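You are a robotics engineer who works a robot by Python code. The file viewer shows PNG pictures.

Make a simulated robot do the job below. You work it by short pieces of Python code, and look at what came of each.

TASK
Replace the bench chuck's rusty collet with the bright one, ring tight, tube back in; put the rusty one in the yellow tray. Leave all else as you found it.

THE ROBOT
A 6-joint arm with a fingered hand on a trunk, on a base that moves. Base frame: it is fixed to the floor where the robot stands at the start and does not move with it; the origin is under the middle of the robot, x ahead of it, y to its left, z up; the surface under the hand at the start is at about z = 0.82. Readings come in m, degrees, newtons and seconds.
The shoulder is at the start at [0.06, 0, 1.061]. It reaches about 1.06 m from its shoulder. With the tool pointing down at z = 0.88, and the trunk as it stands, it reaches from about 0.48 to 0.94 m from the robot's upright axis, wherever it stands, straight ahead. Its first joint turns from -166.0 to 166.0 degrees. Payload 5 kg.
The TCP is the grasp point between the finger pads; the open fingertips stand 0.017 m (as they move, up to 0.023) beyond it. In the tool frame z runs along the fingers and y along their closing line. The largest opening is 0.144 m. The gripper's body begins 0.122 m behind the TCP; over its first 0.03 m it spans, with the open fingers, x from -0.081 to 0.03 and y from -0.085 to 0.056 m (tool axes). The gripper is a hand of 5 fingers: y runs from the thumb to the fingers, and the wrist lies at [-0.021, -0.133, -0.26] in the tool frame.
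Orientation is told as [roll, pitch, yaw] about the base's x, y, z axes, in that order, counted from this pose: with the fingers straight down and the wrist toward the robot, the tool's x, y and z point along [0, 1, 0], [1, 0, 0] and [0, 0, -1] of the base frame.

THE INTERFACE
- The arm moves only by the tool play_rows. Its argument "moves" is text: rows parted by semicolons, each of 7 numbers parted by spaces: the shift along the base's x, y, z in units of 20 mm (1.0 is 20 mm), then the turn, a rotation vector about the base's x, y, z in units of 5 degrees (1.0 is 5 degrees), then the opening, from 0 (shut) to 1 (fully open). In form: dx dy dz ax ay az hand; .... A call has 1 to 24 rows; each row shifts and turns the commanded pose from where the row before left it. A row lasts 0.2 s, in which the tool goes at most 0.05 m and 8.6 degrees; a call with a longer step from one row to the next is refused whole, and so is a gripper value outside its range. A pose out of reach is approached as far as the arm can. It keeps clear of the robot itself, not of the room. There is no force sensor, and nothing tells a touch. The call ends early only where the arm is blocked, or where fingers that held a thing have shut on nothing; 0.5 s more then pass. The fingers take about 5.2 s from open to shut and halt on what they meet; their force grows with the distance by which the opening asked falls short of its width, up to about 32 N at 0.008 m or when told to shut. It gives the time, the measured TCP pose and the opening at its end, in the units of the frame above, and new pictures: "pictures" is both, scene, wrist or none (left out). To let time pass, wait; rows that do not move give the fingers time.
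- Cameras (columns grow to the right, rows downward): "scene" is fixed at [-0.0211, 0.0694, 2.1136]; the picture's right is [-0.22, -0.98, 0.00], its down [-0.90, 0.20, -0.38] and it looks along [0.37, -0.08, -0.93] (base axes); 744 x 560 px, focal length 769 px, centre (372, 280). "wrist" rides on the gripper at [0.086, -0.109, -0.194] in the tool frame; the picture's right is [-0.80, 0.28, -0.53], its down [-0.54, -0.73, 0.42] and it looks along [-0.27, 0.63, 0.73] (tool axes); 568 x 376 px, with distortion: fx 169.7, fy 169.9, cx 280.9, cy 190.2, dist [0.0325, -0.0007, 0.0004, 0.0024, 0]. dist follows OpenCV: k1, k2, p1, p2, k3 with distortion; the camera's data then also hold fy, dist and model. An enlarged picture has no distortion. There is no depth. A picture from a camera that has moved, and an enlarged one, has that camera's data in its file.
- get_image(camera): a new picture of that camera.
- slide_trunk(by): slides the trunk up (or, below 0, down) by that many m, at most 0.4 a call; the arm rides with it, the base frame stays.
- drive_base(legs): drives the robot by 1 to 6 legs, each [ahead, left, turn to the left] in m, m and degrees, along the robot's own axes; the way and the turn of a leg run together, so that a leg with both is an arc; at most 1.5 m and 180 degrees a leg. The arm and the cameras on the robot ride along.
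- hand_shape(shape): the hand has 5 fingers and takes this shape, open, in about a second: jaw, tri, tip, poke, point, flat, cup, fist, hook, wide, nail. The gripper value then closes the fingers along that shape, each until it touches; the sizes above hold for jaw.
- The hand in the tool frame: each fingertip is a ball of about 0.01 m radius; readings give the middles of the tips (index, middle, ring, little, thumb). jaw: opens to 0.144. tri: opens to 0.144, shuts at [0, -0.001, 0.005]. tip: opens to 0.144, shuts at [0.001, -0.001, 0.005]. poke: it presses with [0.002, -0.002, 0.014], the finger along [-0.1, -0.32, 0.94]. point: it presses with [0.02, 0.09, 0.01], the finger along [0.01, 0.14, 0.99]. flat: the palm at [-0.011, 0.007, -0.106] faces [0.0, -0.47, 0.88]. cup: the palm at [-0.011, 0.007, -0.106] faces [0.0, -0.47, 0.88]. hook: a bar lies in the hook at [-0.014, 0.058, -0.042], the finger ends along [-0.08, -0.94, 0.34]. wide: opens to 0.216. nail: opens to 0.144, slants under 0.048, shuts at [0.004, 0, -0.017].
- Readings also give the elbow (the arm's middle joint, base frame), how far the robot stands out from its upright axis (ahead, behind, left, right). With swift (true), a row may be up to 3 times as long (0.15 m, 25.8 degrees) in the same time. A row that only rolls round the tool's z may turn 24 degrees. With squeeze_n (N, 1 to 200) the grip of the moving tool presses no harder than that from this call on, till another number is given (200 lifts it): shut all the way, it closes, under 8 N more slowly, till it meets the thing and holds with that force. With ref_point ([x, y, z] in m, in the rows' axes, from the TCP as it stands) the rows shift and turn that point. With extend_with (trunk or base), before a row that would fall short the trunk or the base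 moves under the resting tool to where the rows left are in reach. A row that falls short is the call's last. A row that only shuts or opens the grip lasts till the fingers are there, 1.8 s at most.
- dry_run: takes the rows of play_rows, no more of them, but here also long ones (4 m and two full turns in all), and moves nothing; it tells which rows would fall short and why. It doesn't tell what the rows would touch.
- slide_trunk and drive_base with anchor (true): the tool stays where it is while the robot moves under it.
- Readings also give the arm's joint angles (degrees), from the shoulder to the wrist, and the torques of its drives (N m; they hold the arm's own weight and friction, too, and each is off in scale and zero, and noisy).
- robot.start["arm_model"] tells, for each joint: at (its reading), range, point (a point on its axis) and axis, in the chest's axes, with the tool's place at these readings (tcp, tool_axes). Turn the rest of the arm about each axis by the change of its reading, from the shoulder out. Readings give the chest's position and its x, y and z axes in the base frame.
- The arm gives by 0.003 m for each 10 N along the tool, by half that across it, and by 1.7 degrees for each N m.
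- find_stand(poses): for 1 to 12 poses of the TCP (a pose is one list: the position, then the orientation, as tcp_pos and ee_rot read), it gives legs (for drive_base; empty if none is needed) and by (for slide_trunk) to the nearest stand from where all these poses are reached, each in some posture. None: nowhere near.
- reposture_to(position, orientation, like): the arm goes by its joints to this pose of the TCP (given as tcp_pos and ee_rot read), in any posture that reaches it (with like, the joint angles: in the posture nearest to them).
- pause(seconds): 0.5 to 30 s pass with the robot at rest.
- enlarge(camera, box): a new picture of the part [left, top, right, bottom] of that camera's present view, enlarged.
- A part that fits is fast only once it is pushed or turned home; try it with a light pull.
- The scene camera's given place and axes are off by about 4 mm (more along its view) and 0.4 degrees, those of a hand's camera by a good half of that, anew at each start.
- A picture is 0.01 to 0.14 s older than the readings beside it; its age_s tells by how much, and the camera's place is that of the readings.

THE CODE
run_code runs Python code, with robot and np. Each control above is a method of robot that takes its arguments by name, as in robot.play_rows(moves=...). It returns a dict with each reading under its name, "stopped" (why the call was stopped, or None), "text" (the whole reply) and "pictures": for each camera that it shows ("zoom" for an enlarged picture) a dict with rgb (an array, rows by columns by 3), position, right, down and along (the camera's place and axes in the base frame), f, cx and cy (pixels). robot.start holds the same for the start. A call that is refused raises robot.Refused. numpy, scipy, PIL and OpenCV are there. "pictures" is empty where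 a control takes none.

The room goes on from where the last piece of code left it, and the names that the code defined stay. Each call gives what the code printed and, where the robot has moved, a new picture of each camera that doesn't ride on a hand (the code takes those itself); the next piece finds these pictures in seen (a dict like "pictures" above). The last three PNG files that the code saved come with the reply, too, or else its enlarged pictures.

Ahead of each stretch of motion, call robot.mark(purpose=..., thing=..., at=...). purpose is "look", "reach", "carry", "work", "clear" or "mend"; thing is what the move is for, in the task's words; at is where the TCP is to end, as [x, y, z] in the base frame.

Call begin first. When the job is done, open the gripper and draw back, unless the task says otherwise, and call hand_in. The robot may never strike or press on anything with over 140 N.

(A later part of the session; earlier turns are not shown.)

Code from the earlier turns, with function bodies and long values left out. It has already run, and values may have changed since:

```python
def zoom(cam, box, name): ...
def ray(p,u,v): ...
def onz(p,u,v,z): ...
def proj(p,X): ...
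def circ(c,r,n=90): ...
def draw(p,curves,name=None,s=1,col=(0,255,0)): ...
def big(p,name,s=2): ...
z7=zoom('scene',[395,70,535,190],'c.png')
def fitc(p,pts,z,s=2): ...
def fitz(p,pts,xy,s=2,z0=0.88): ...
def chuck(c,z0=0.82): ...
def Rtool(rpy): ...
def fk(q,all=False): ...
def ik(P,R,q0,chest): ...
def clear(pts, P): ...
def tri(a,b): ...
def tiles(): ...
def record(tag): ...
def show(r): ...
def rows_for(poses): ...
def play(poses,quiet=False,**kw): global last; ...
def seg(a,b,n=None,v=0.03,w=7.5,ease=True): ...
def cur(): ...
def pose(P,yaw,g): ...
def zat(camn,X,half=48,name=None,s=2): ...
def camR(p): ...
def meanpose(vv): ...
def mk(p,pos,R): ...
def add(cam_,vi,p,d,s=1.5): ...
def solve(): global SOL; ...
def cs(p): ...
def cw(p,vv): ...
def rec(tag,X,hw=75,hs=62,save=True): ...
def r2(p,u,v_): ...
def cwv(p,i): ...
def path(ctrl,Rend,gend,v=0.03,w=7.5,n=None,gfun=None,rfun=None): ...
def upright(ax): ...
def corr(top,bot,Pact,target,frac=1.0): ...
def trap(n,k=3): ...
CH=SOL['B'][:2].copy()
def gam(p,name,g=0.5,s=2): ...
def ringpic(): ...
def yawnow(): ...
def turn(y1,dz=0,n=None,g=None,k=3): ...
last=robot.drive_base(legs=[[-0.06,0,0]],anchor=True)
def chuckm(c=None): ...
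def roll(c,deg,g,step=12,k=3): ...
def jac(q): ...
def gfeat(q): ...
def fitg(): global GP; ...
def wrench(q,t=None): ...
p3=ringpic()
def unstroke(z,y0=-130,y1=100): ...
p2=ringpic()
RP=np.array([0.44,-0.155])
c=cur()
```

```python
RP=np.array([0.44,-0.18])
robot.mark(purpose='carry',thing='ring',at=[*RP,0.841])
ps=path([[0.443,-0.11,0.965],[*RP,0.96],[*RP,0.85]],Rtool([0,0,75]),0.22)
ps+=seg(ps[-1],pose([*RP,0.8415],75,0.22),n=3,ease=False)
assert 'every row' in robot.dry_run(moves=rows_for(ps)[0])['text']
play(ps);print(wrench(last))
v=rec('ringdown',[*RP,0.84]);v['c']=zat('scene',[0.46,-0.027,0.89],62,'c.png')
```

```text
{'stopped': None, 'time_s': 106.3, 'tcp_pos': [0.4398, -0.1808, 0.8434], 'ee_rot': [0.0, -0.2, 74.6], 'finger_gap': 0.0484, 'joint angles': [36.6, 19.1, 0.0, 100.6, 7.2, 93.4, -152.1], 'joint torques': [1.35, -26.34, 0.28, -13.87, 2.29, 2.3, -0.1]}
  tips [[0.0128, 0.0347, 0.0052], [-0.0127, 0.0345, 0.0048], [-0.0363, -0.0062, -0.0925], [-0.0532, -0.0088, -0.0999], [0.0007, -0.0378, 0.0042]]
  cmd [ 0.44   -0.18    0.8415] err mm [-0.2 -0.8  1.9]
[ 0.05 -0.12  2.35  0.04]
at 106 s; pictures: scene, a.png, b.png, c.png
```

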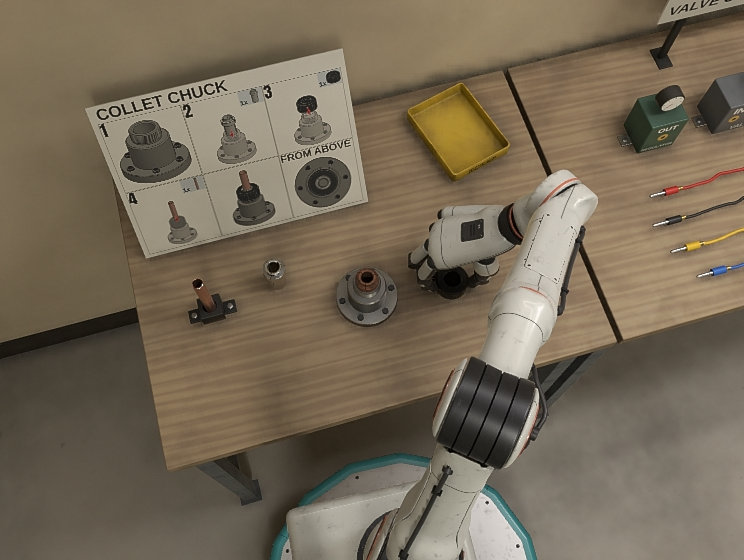

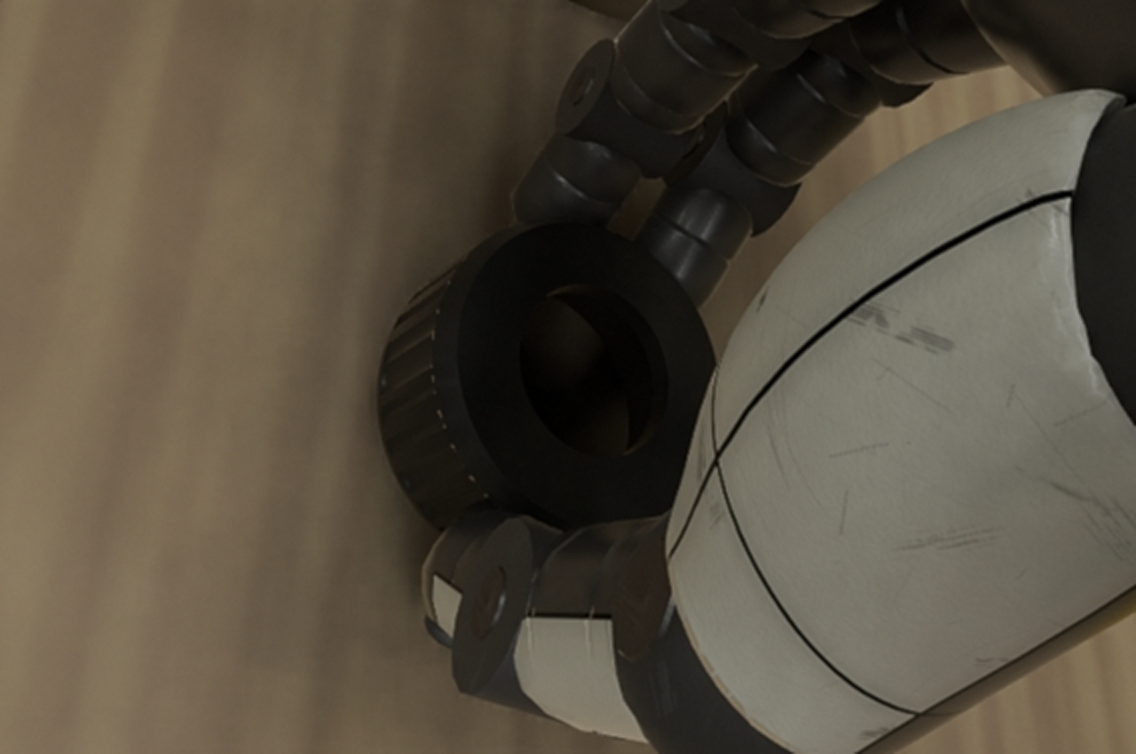

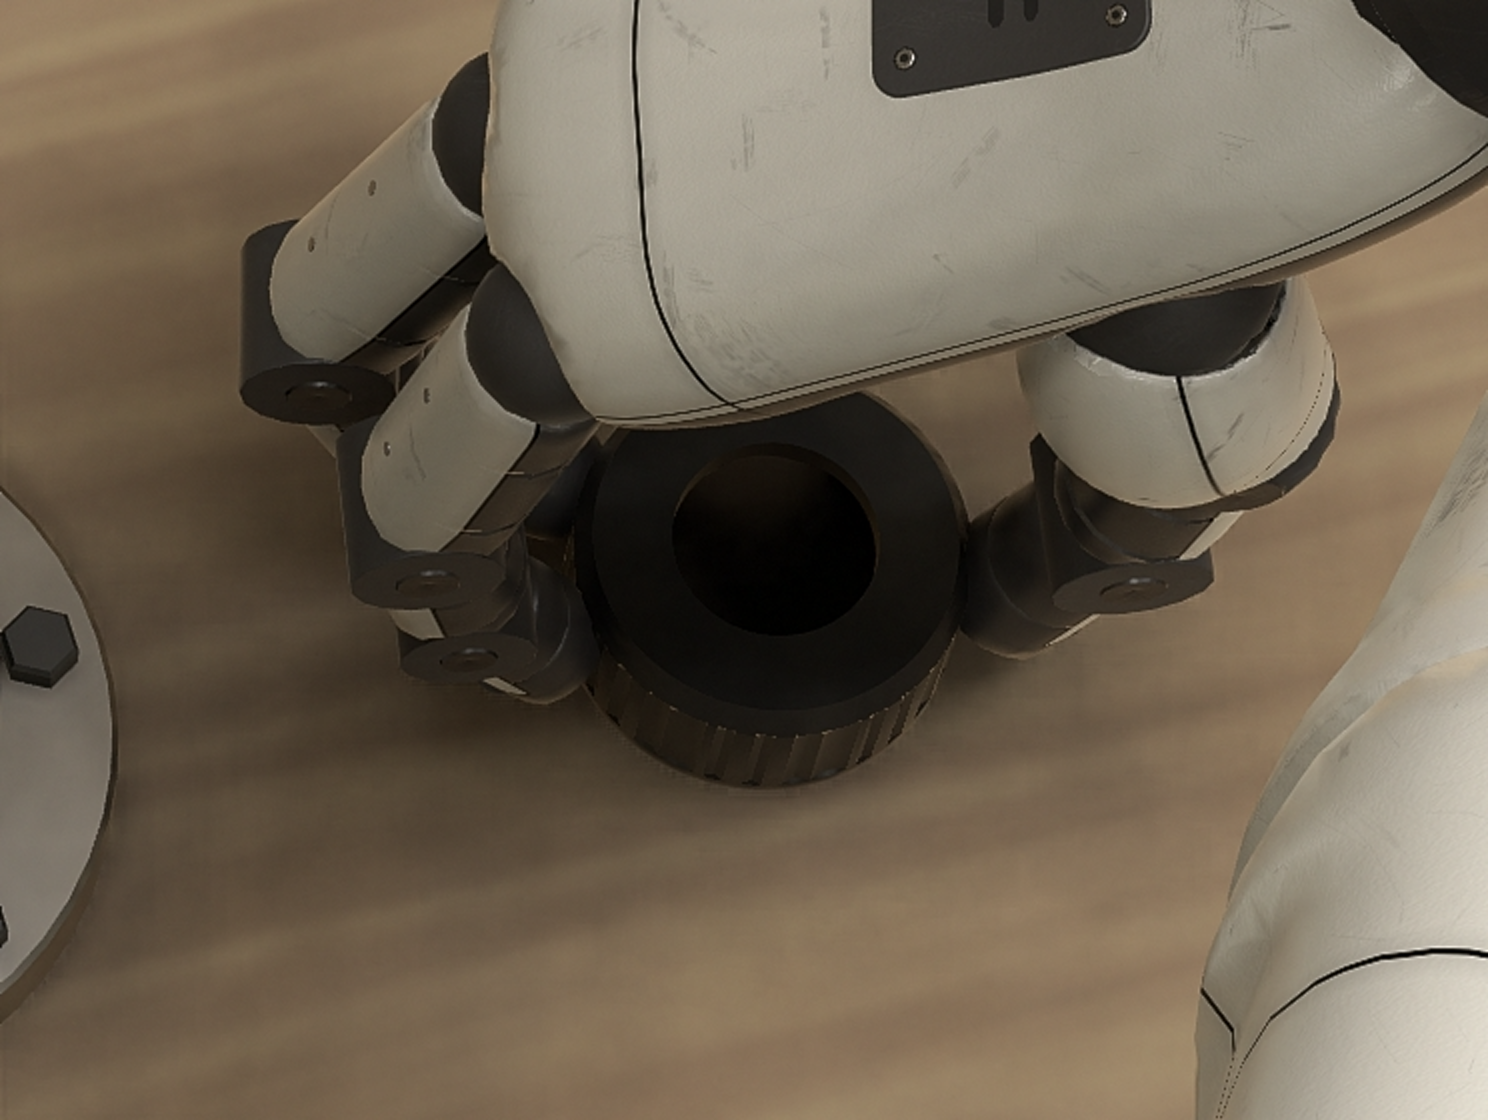

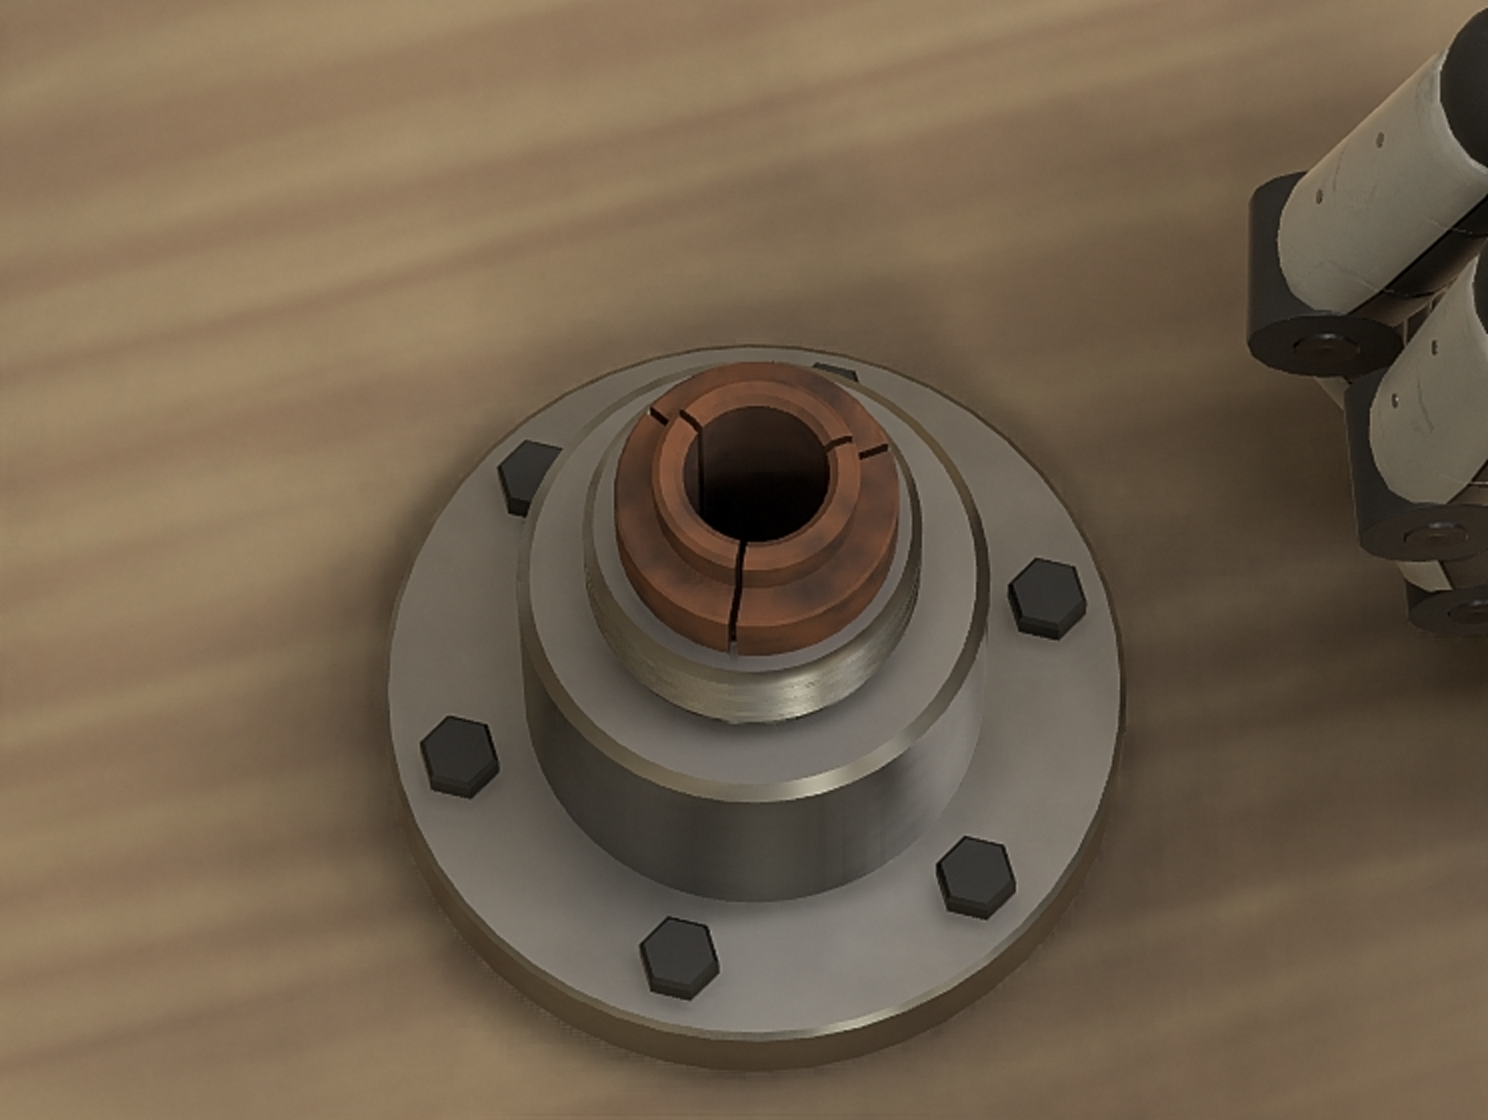

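```python
play([pose([*RP,0.8395],75,0.22)]);print(wrench(last))
p=cs(v['c']);REFC=v['c']
print('collar top',fitz(p,[(615,495),(899,495),(757,362),(757,627)],CH,z0=0.91))
print('collar bot',fitz(p,[(757,656),(660,620),(855,620)],CH,z0=0.9))
print('nose top',fitz(p,[(653,477),(861,477),(757,381),(757,571)],CH,z0=0.92))
print('thread top',fitz(p,[(585,525),(922,522),(755,674)],CH,z0=0.9))
p=cs(z7);TR=np.array([onz(p,u,v_,0.846) for u,v_ in [(103,188),(358,58),(584,350),(322,492)]]);print(TR,TR.mean(0))
```

```text
{'stopped': None, 'time_s': 107.0, 'tcp_pos': [0.4407, -0.1813, 0.8419], 'ee_rot': [0.0, -0.2, 74.5], 'finger_gap': 0.0487, 'joint angles': [36.6, 19.3, 0.0, 100.5, 7.3, 93.3, -152.1], 'joint torques': [0.87, -24.41, 0.4, -13.47, 1.89, 1.78, -0.13]}
  tips [[0.0128, 0.0347, 0.0052], [-0.0127, 0.0345, 0.0048], [-0.0363, -0.0062, -0.0925], [-0.0532, -0.0088, -0.0999], [0.0007, -0.0378, 0.0042]]
  cmd [ 0.44   -0.18    0.8395] err mm [ 0.7 -1.3  2.4]
[ 0.65 -0.45 -1.21 -0.01]
collar top (array([0.9117, 0.0199]), np.float64(0.0007674961013789672))
collar bot (array([0.9011, 0.0203]), np.float64(0.0005416590175252277))
nose top (array([0.9186, 0.0144]), np.float64(0.0008628586313037794))
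thread top (array([0.9032, 0.0238]), np.float64(0.00018324515565019614))
[[ 0.7998 -0.1844  0.846 ]
 [ 0.8396 -0.3047  0.846 ]
 [ 0.6818 -0.3581  0.846 ]
 [ 0.641  -0.2369  0.846 ]] [ 0.7406 -0.271   0.846 ]
at 107 s; pictures: scene
```

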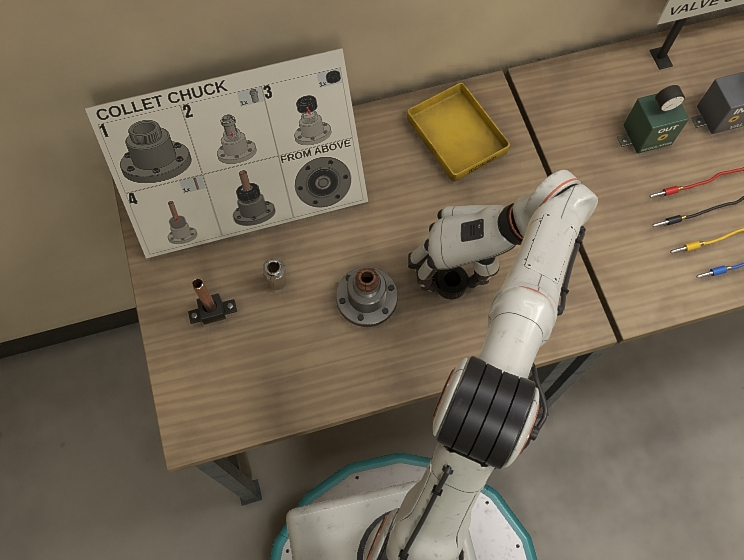

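```python
robot.mark(purpose='clear',thing='ring',at=[*RP,0.9])
c=cur();play([(c[0],c[1],0.48)],quiet=True)
robot.mark(purpose='reach',thing='rusty collet',at=[*CH,0.913])
G=[CH[0],CH[1]+0.0005,0.9128]
ps=path([[*RP,0.965],[0.444,-0.1,0.975],[G[0],G[1],0.965],G],Rtool([0,0,80]),0.37,gfun=lambda y:max(0,(y-0.35)/0.65))
play(ps)
v=rec('rc0',[*CH,0.905],50);print(meanpose(v)[0])
```

```text
{'stopped': None, 'time_s': 112.1, 'tcp_pos': [0.4461, -0.0266, 0.9134], 'ee_rot': [0.1, 0.0, 79.8], 'finger_gap': 0.0531, 'joint angles': [20.2, 6.4, 0.0, 106.5, 9.7, 92.7, -139.5], 'joint torques': [0.44, -20.97, 0.52, -13.91, 2.27, 1.8, -0.08]}
  tips [[0.013, 0.0364, 0.0052], [-0.0124, 0.0357, 0.0051], [-0.0352, -0.0103, -0.0793], [-0.0527, -0.0121, -0.0887], [0.0007, -0.0387, 0.0045]]
  cmd [ 0.447  -0.0263  0.9128] err mm [-0.9 -0.3  0.6]
[ 0.4455 -0.0263  0.9136]
at 112 s; pictures: scene, a.png, b.png
```

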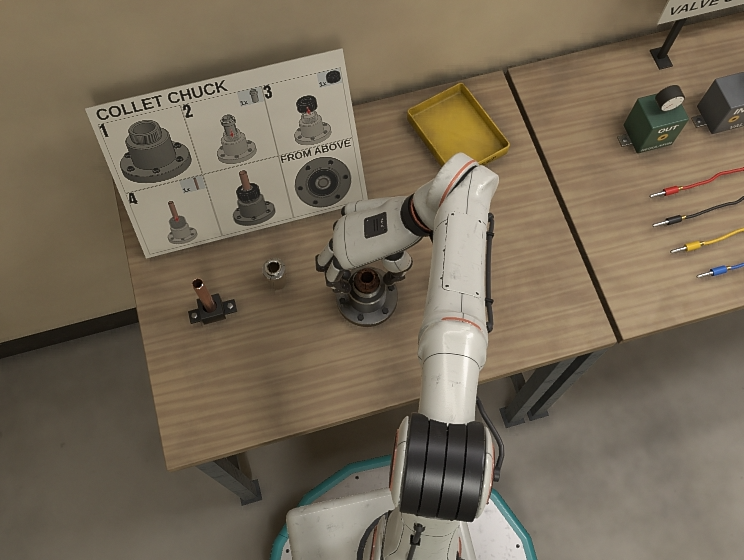

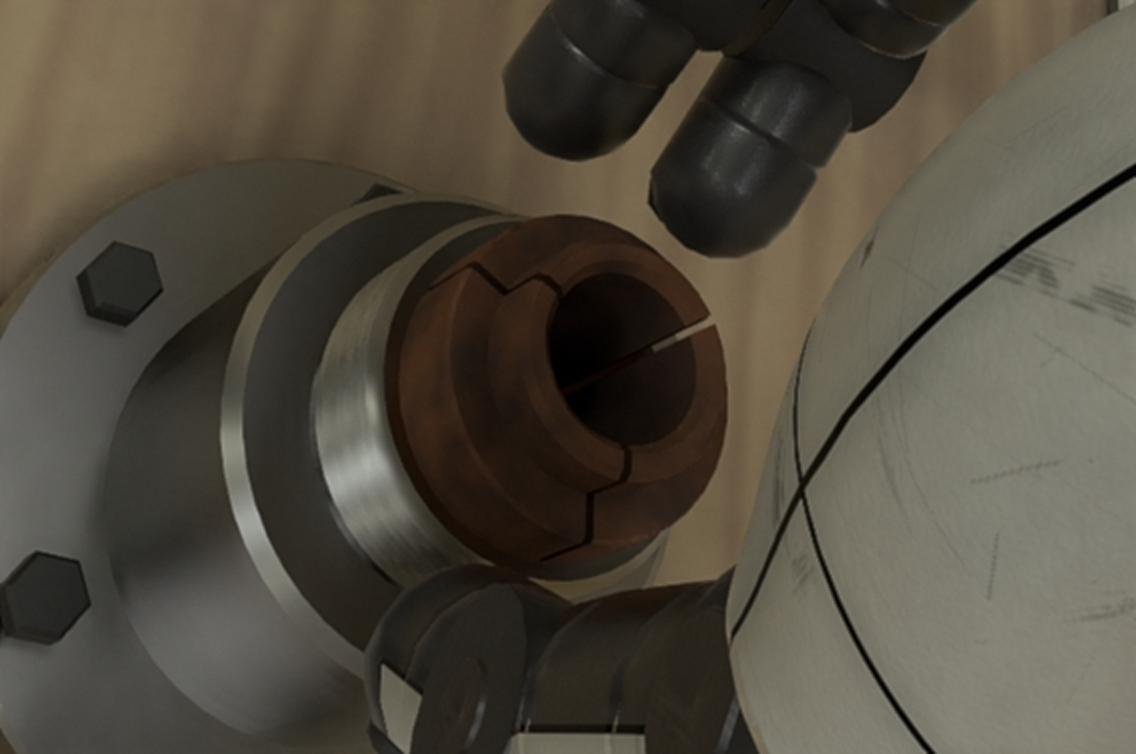

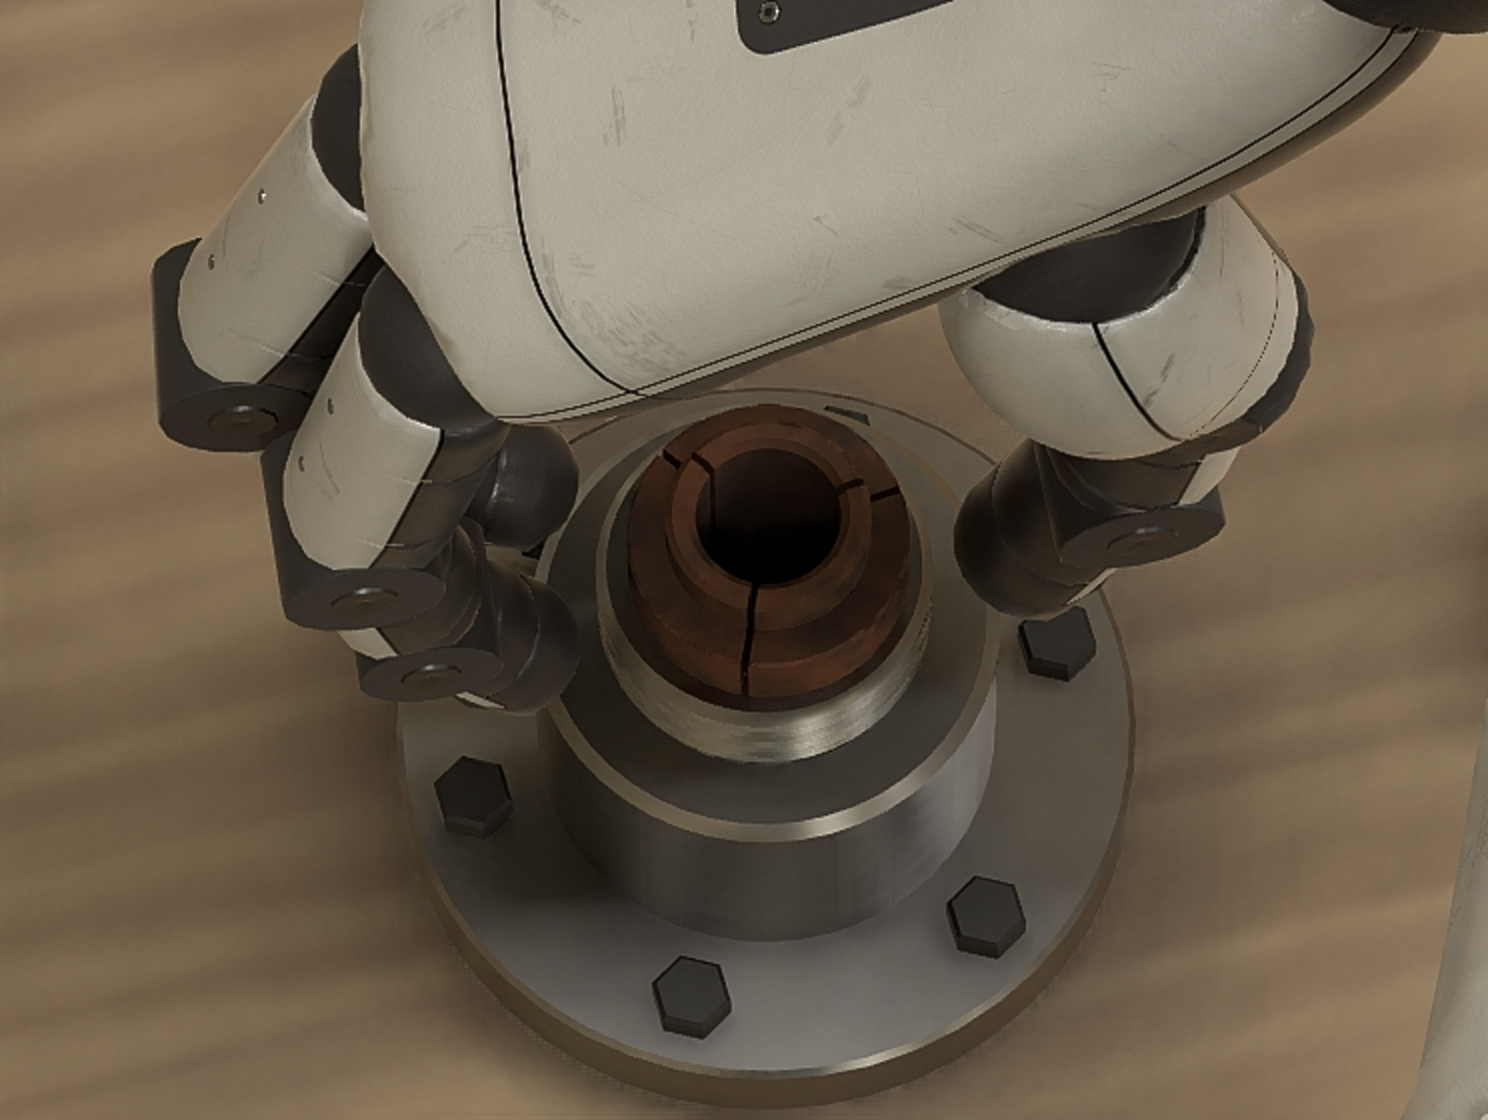

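```python
c=cur();a=(c[0]+[0.0007,-0.0005,0],c[1],0.33)
play([a,(a[0],a[1],0.08)],squeeze_n=15);print(wrench(last))
robot.mark(purpose='work',thing='rusty collet',at=[*CH,0.98])
c=cur();play(seg(c,(c[0]+[0,0,0.015],c[1],c[2]),n=4));print(wrench(last))
v=rec('rc1',[*CH,0.91],50)
```

```text
{'stopped': None, 'time_s': 114.1, 'tcp_pos': [0.4468, -0.028, 0.9126], 'ee_rot': [-0.1, -0.2, 79.7], 'finger_gap': 0.0315, 'joint angles': [20.2, 6.5, 0.0, 106.4, 9.9, 92.7, -139.5], 'joint torques': [0.85, -20.64, 0.58, -13.62, 2.14, 1.6, -0.1]}
  tips [[0.0115, 0.0256, 0.0064], [-0.0119, 0.0268, 0.0064], [-0.0351, -0.0096, -0.0866], [-0.0506, -0.0098, -0.095], [-0.0003, -0.0263, 0.0032]]
  cmd [ 0.4477 -0.0268  0.9128] err mm [-0.9 -1.2 -0.2]
[ 0.1   0.29 -1.97 -0.01]
{'stopped': None, 'time_s': 115.2, 'tcp_pos': [0.4475, -0.0272, 0.9289], 'ee_rot': [0.1, 0.0, 79.6], 'finger_gap': 0.0299, 'joint angles': [20.1, 5.9, 0.0, 104.8, 8.6, 94.8, -138.9], 'joint torques': [0.6, -21.29, 0.45, -15.48, 2.63, 2.15, -0.02]}
  tips [[0.0134, 0.0244, 0.0063], [-0.0125, 0.0255, 0.0062], [-0.0359, -0.0052, -0.093], [-0.0516, -0.0077, -0.1002], [-0.0003, -0.0263, 0.0032]]
  cmd [ 0.4477 -0.0268  0.9278] err mm [-0.2 -0.4  1.1]
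[-0.14  0.66  1.99 -0.01]
at 115 s; pictures: scene, a.png, b.png
```

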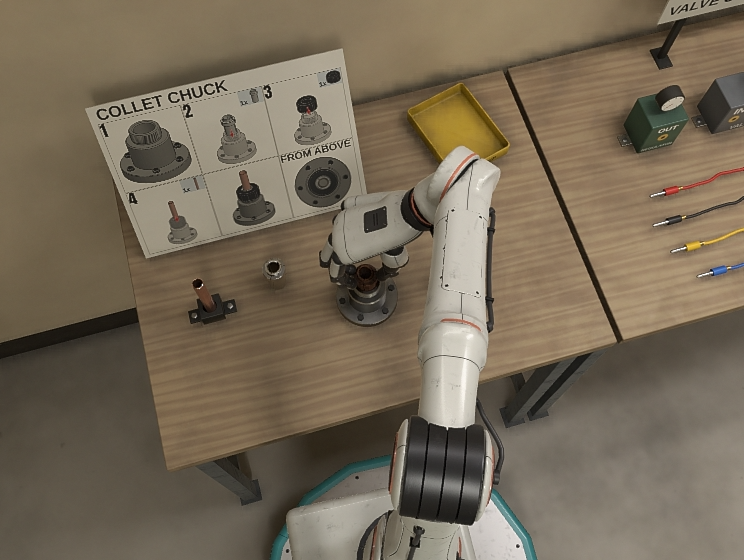

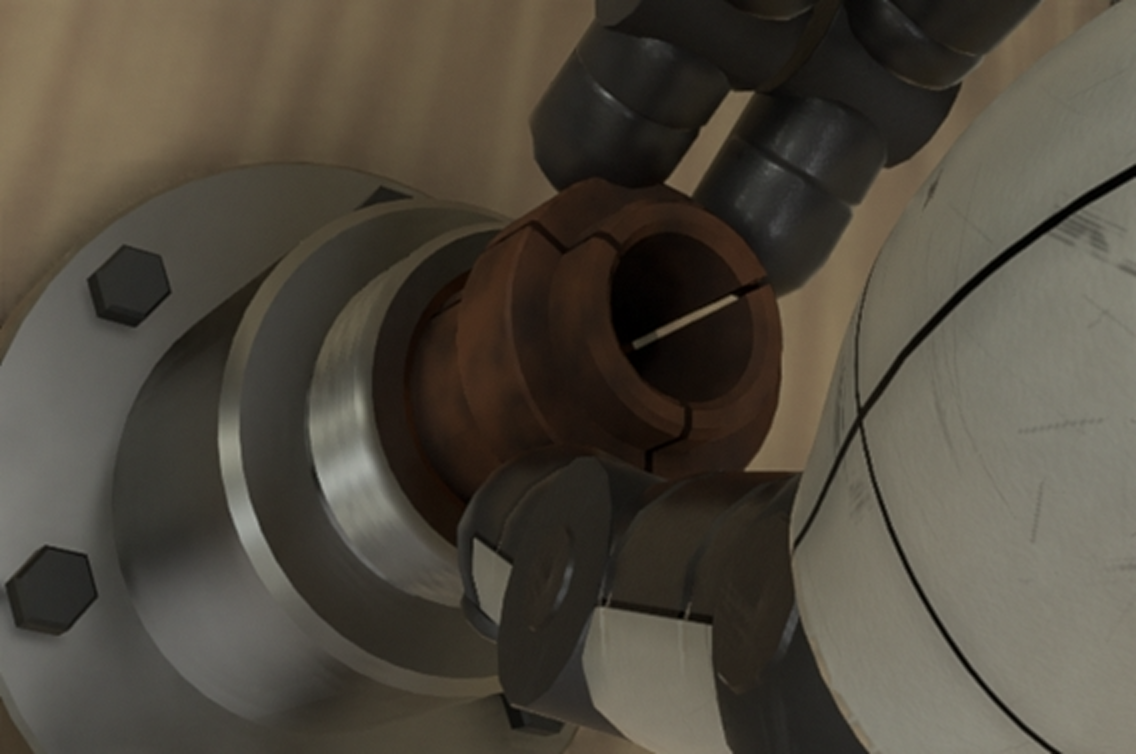

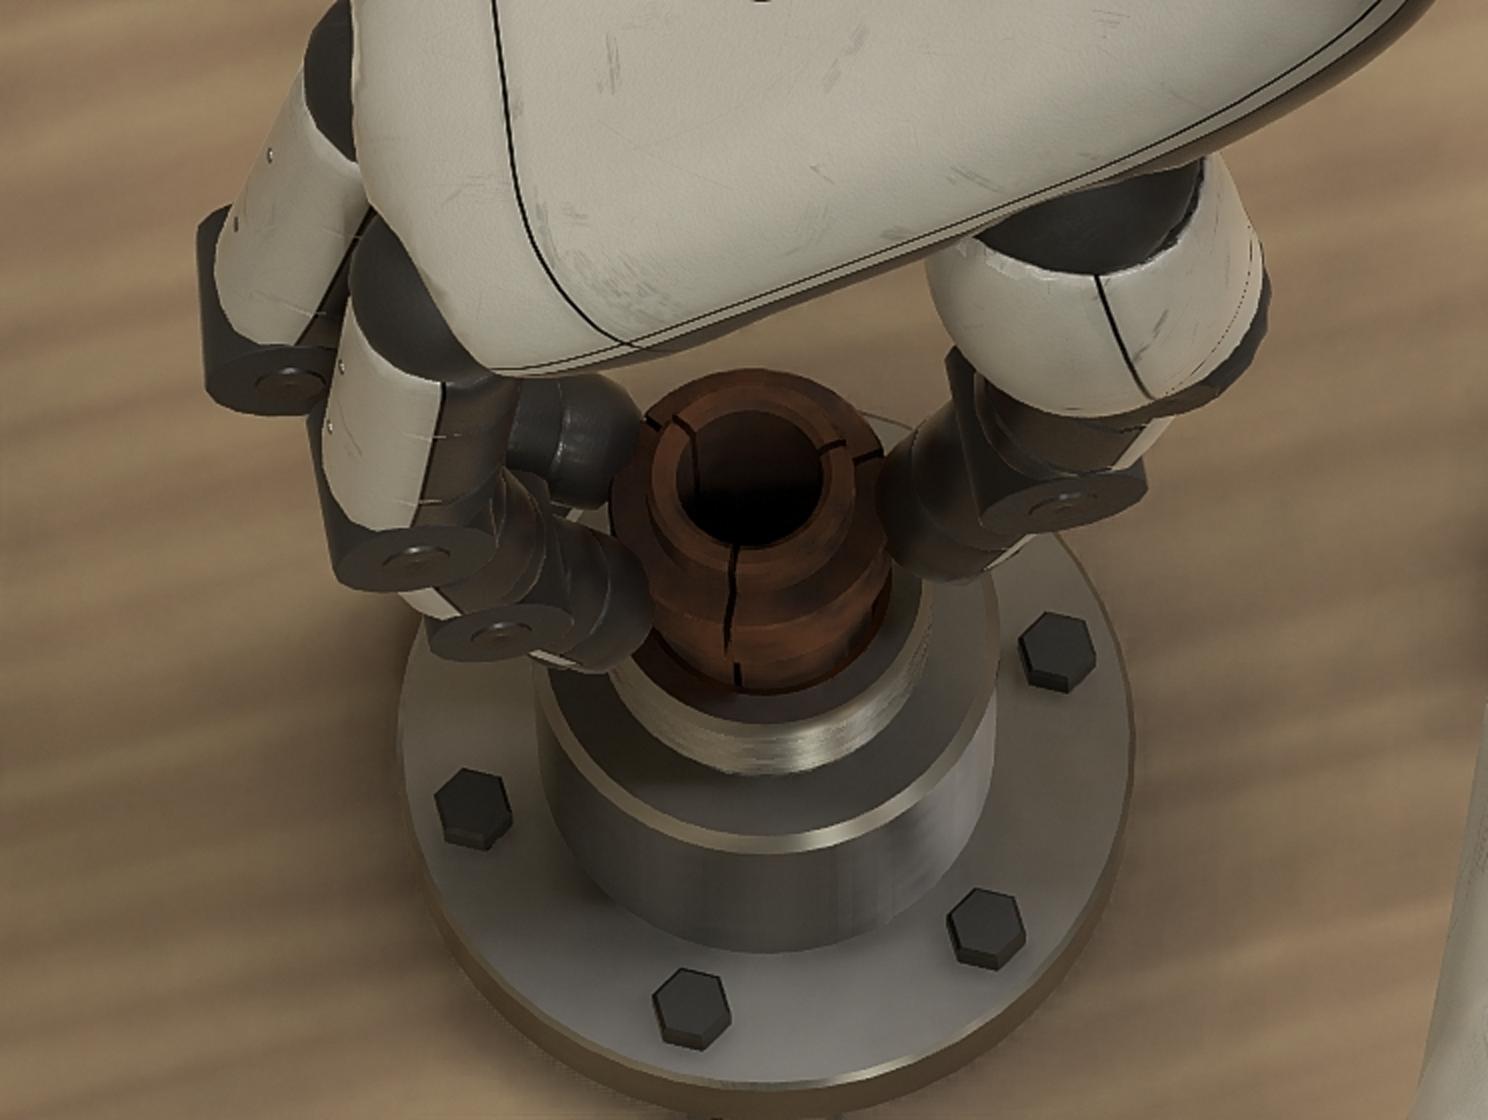

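```python
c=cur();play(seg(c,(np.r_[c[0][0],c[0][1]-0.0005,0.98],c[1],c[2]),n=7));print(wrench(last))
v=rec('rc2',[*CH,0.94],60)
TP=np.array([0.725,-0.276])
ps=path([[0.54,-0.2,1.0],[*TP,0.99],[*TP,0.892]],Rtool([0,0,30]),0.08,v=0.035)
print(len(ps),robot.dry_run(moves=rows_for(ps)[0])['text'])
```

```text
{'stopped': None, 'time_s': 116.9, 'tcp_pos': [0.4479, -0.0279, 0.9817], 'ee_rot': [0.0, 0.0, 79.6], 'finger_gap': 0.0299, 'joint angles': [20.2, 4.2, 0.0, 99.3, 4.6, 102.6, -138.0], 'joint torques': [1.3, -20.79, 0.6, -15.69, 2.58, 2.09, -0.01]}
  tips [[0.0134, 0.0244, 0.0063], [-0.0125, 0.0255, 0.0062], [-0.0359, -0.0052, -0.093], [-0.0516, -0.0077, -0.1002], [-0.0003, -0.0263, 0.0032]]
  cmd [ 0.4477 -0.0273  0.98  ] err mm [ 0.2 -0.6  1.7]
[-0.63 -0.    1.95 -0.03]
18 every row is in reach
fingertips at the last pose, as now bent (base frame): [[0.741, -0.253, 0.887], [0.754, -0.274, 0.887], [0.737, -0.31, 0.986], [0.744, -0.326, 0.993], [0.703, -0.289, 0.889]]
at 117 s; pictures: scene, a.png, b.png
```

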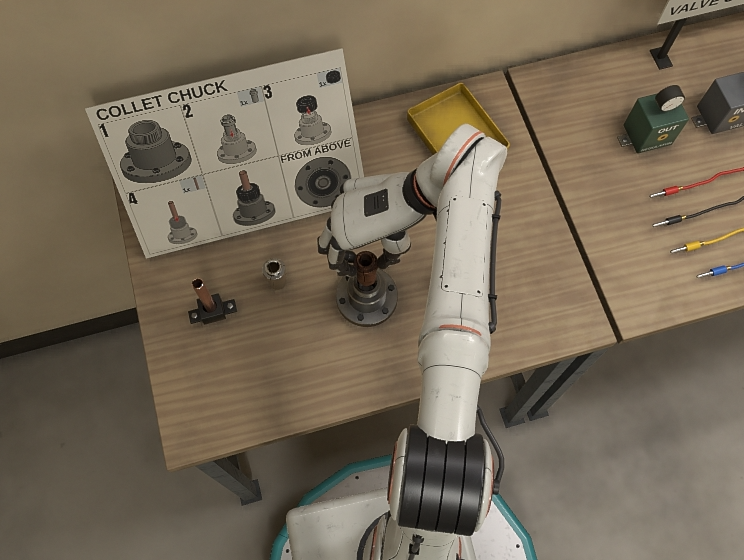

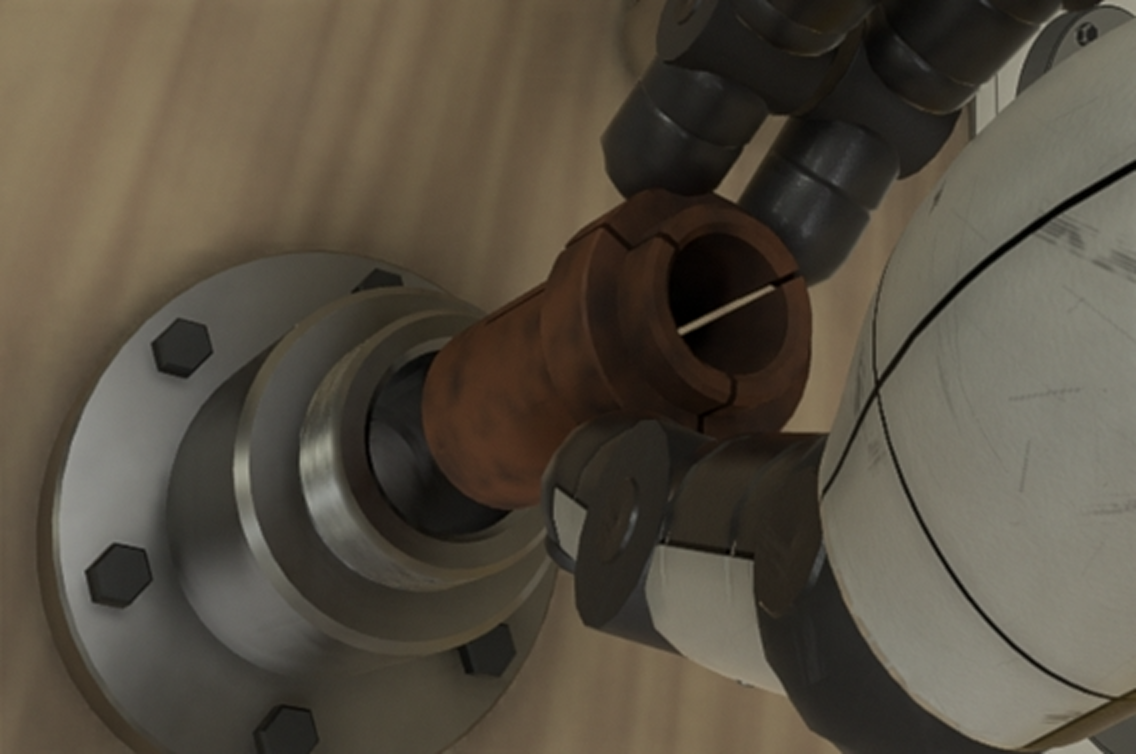

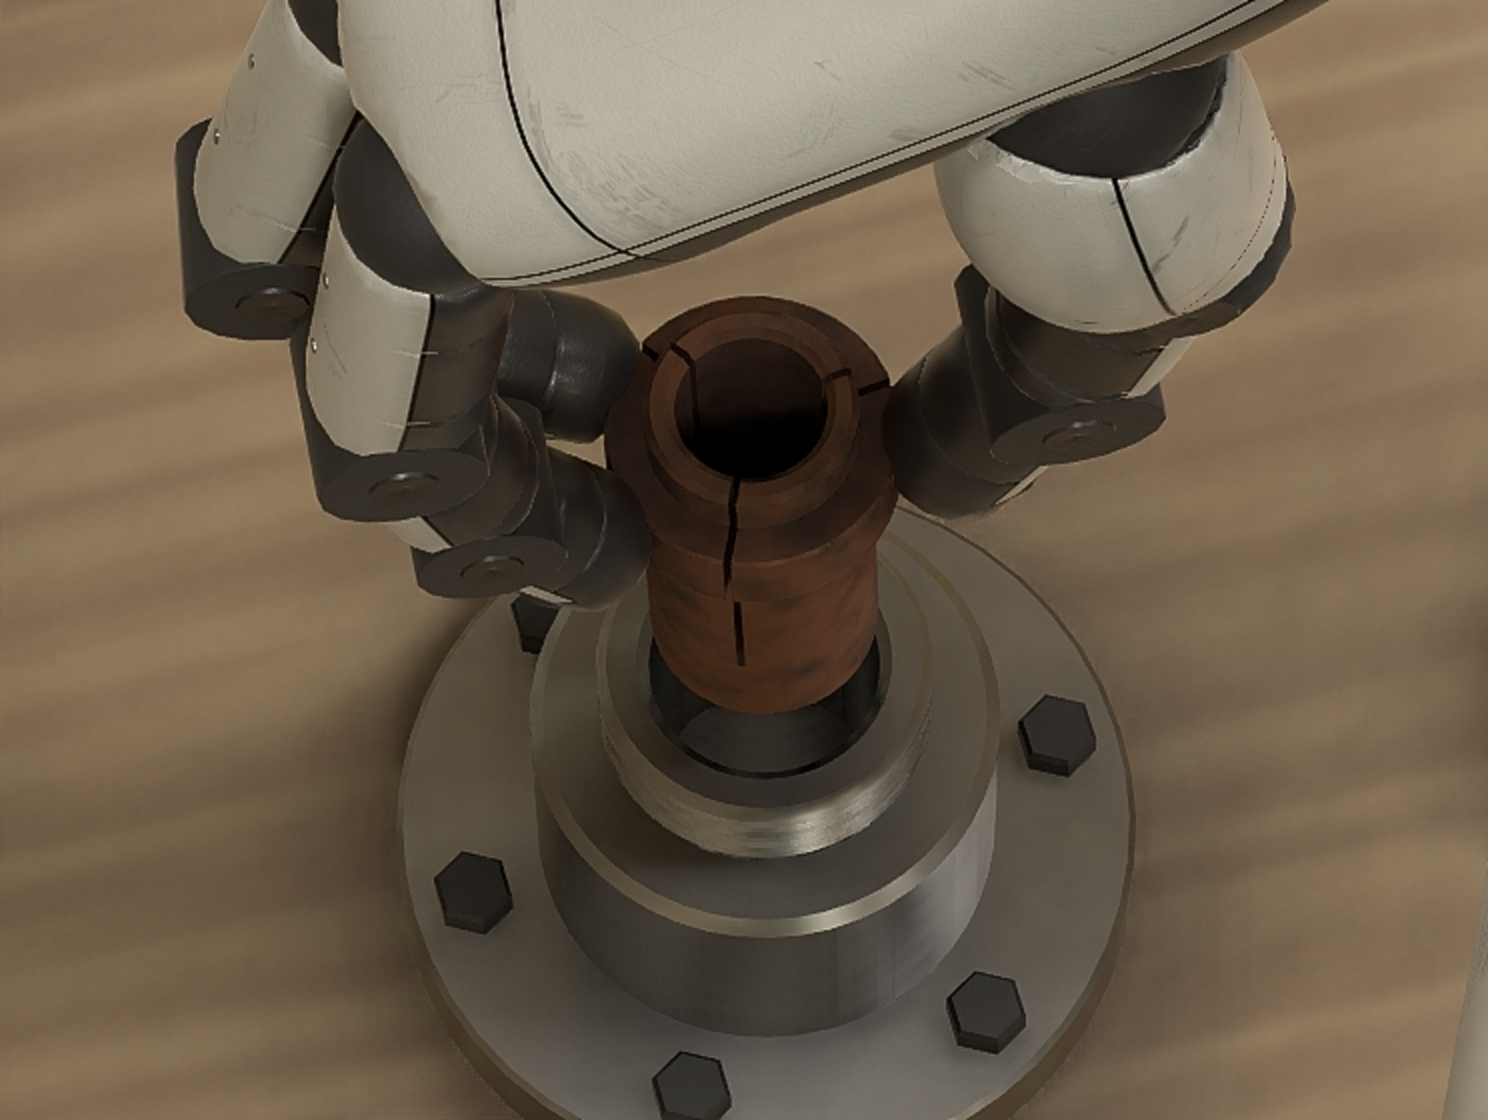

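```python
robot.mark(purpose='carry',thing='rusty collet',at=[*TP,0.885])
ps+=seg(ps[-1],pose([*TP,0.886],30,0.08),n=2,ease=False)
play(ps);print(wrench(last))
v=rec('rc3',[*TP,0.85],90);v['c']=zat('scene',[0.46,-0.027,0.89],62,'c.png');EMPTY=v['c']
```

```text
{'stopped': None, 'time_s': 121.2, 'tcp_pos': [0.724, -0.2771, 0.8873], 'ee_rot': [0.0, 0.2, 29.8], 'finger_gap': 0.029, 'joint angles': [30.3, 52.3, 0.0, 41.3, 10.1, 82.3, -91.1], 'joint torques': [1.11, -41.42, 0.36, -16.85, 2.44, 0.13, -0.12]}
  tips [[0.0115, 0.0247, 0.0061], [-0.0125, 0.0255, 0.0062], [-0.0359, -0.0052, -0.093], [-0.0516, -0.0077, -0.1002], [-0.0001, -0.027, 0.0049]]
  cmd [ 0.725 -0.276  0.886] err mm [-1.  -1.1  1.3]
[-0.18 -0.12  2.14  0.07]
at 121 s; pictures: scene, a.png, b.png, c.png
```

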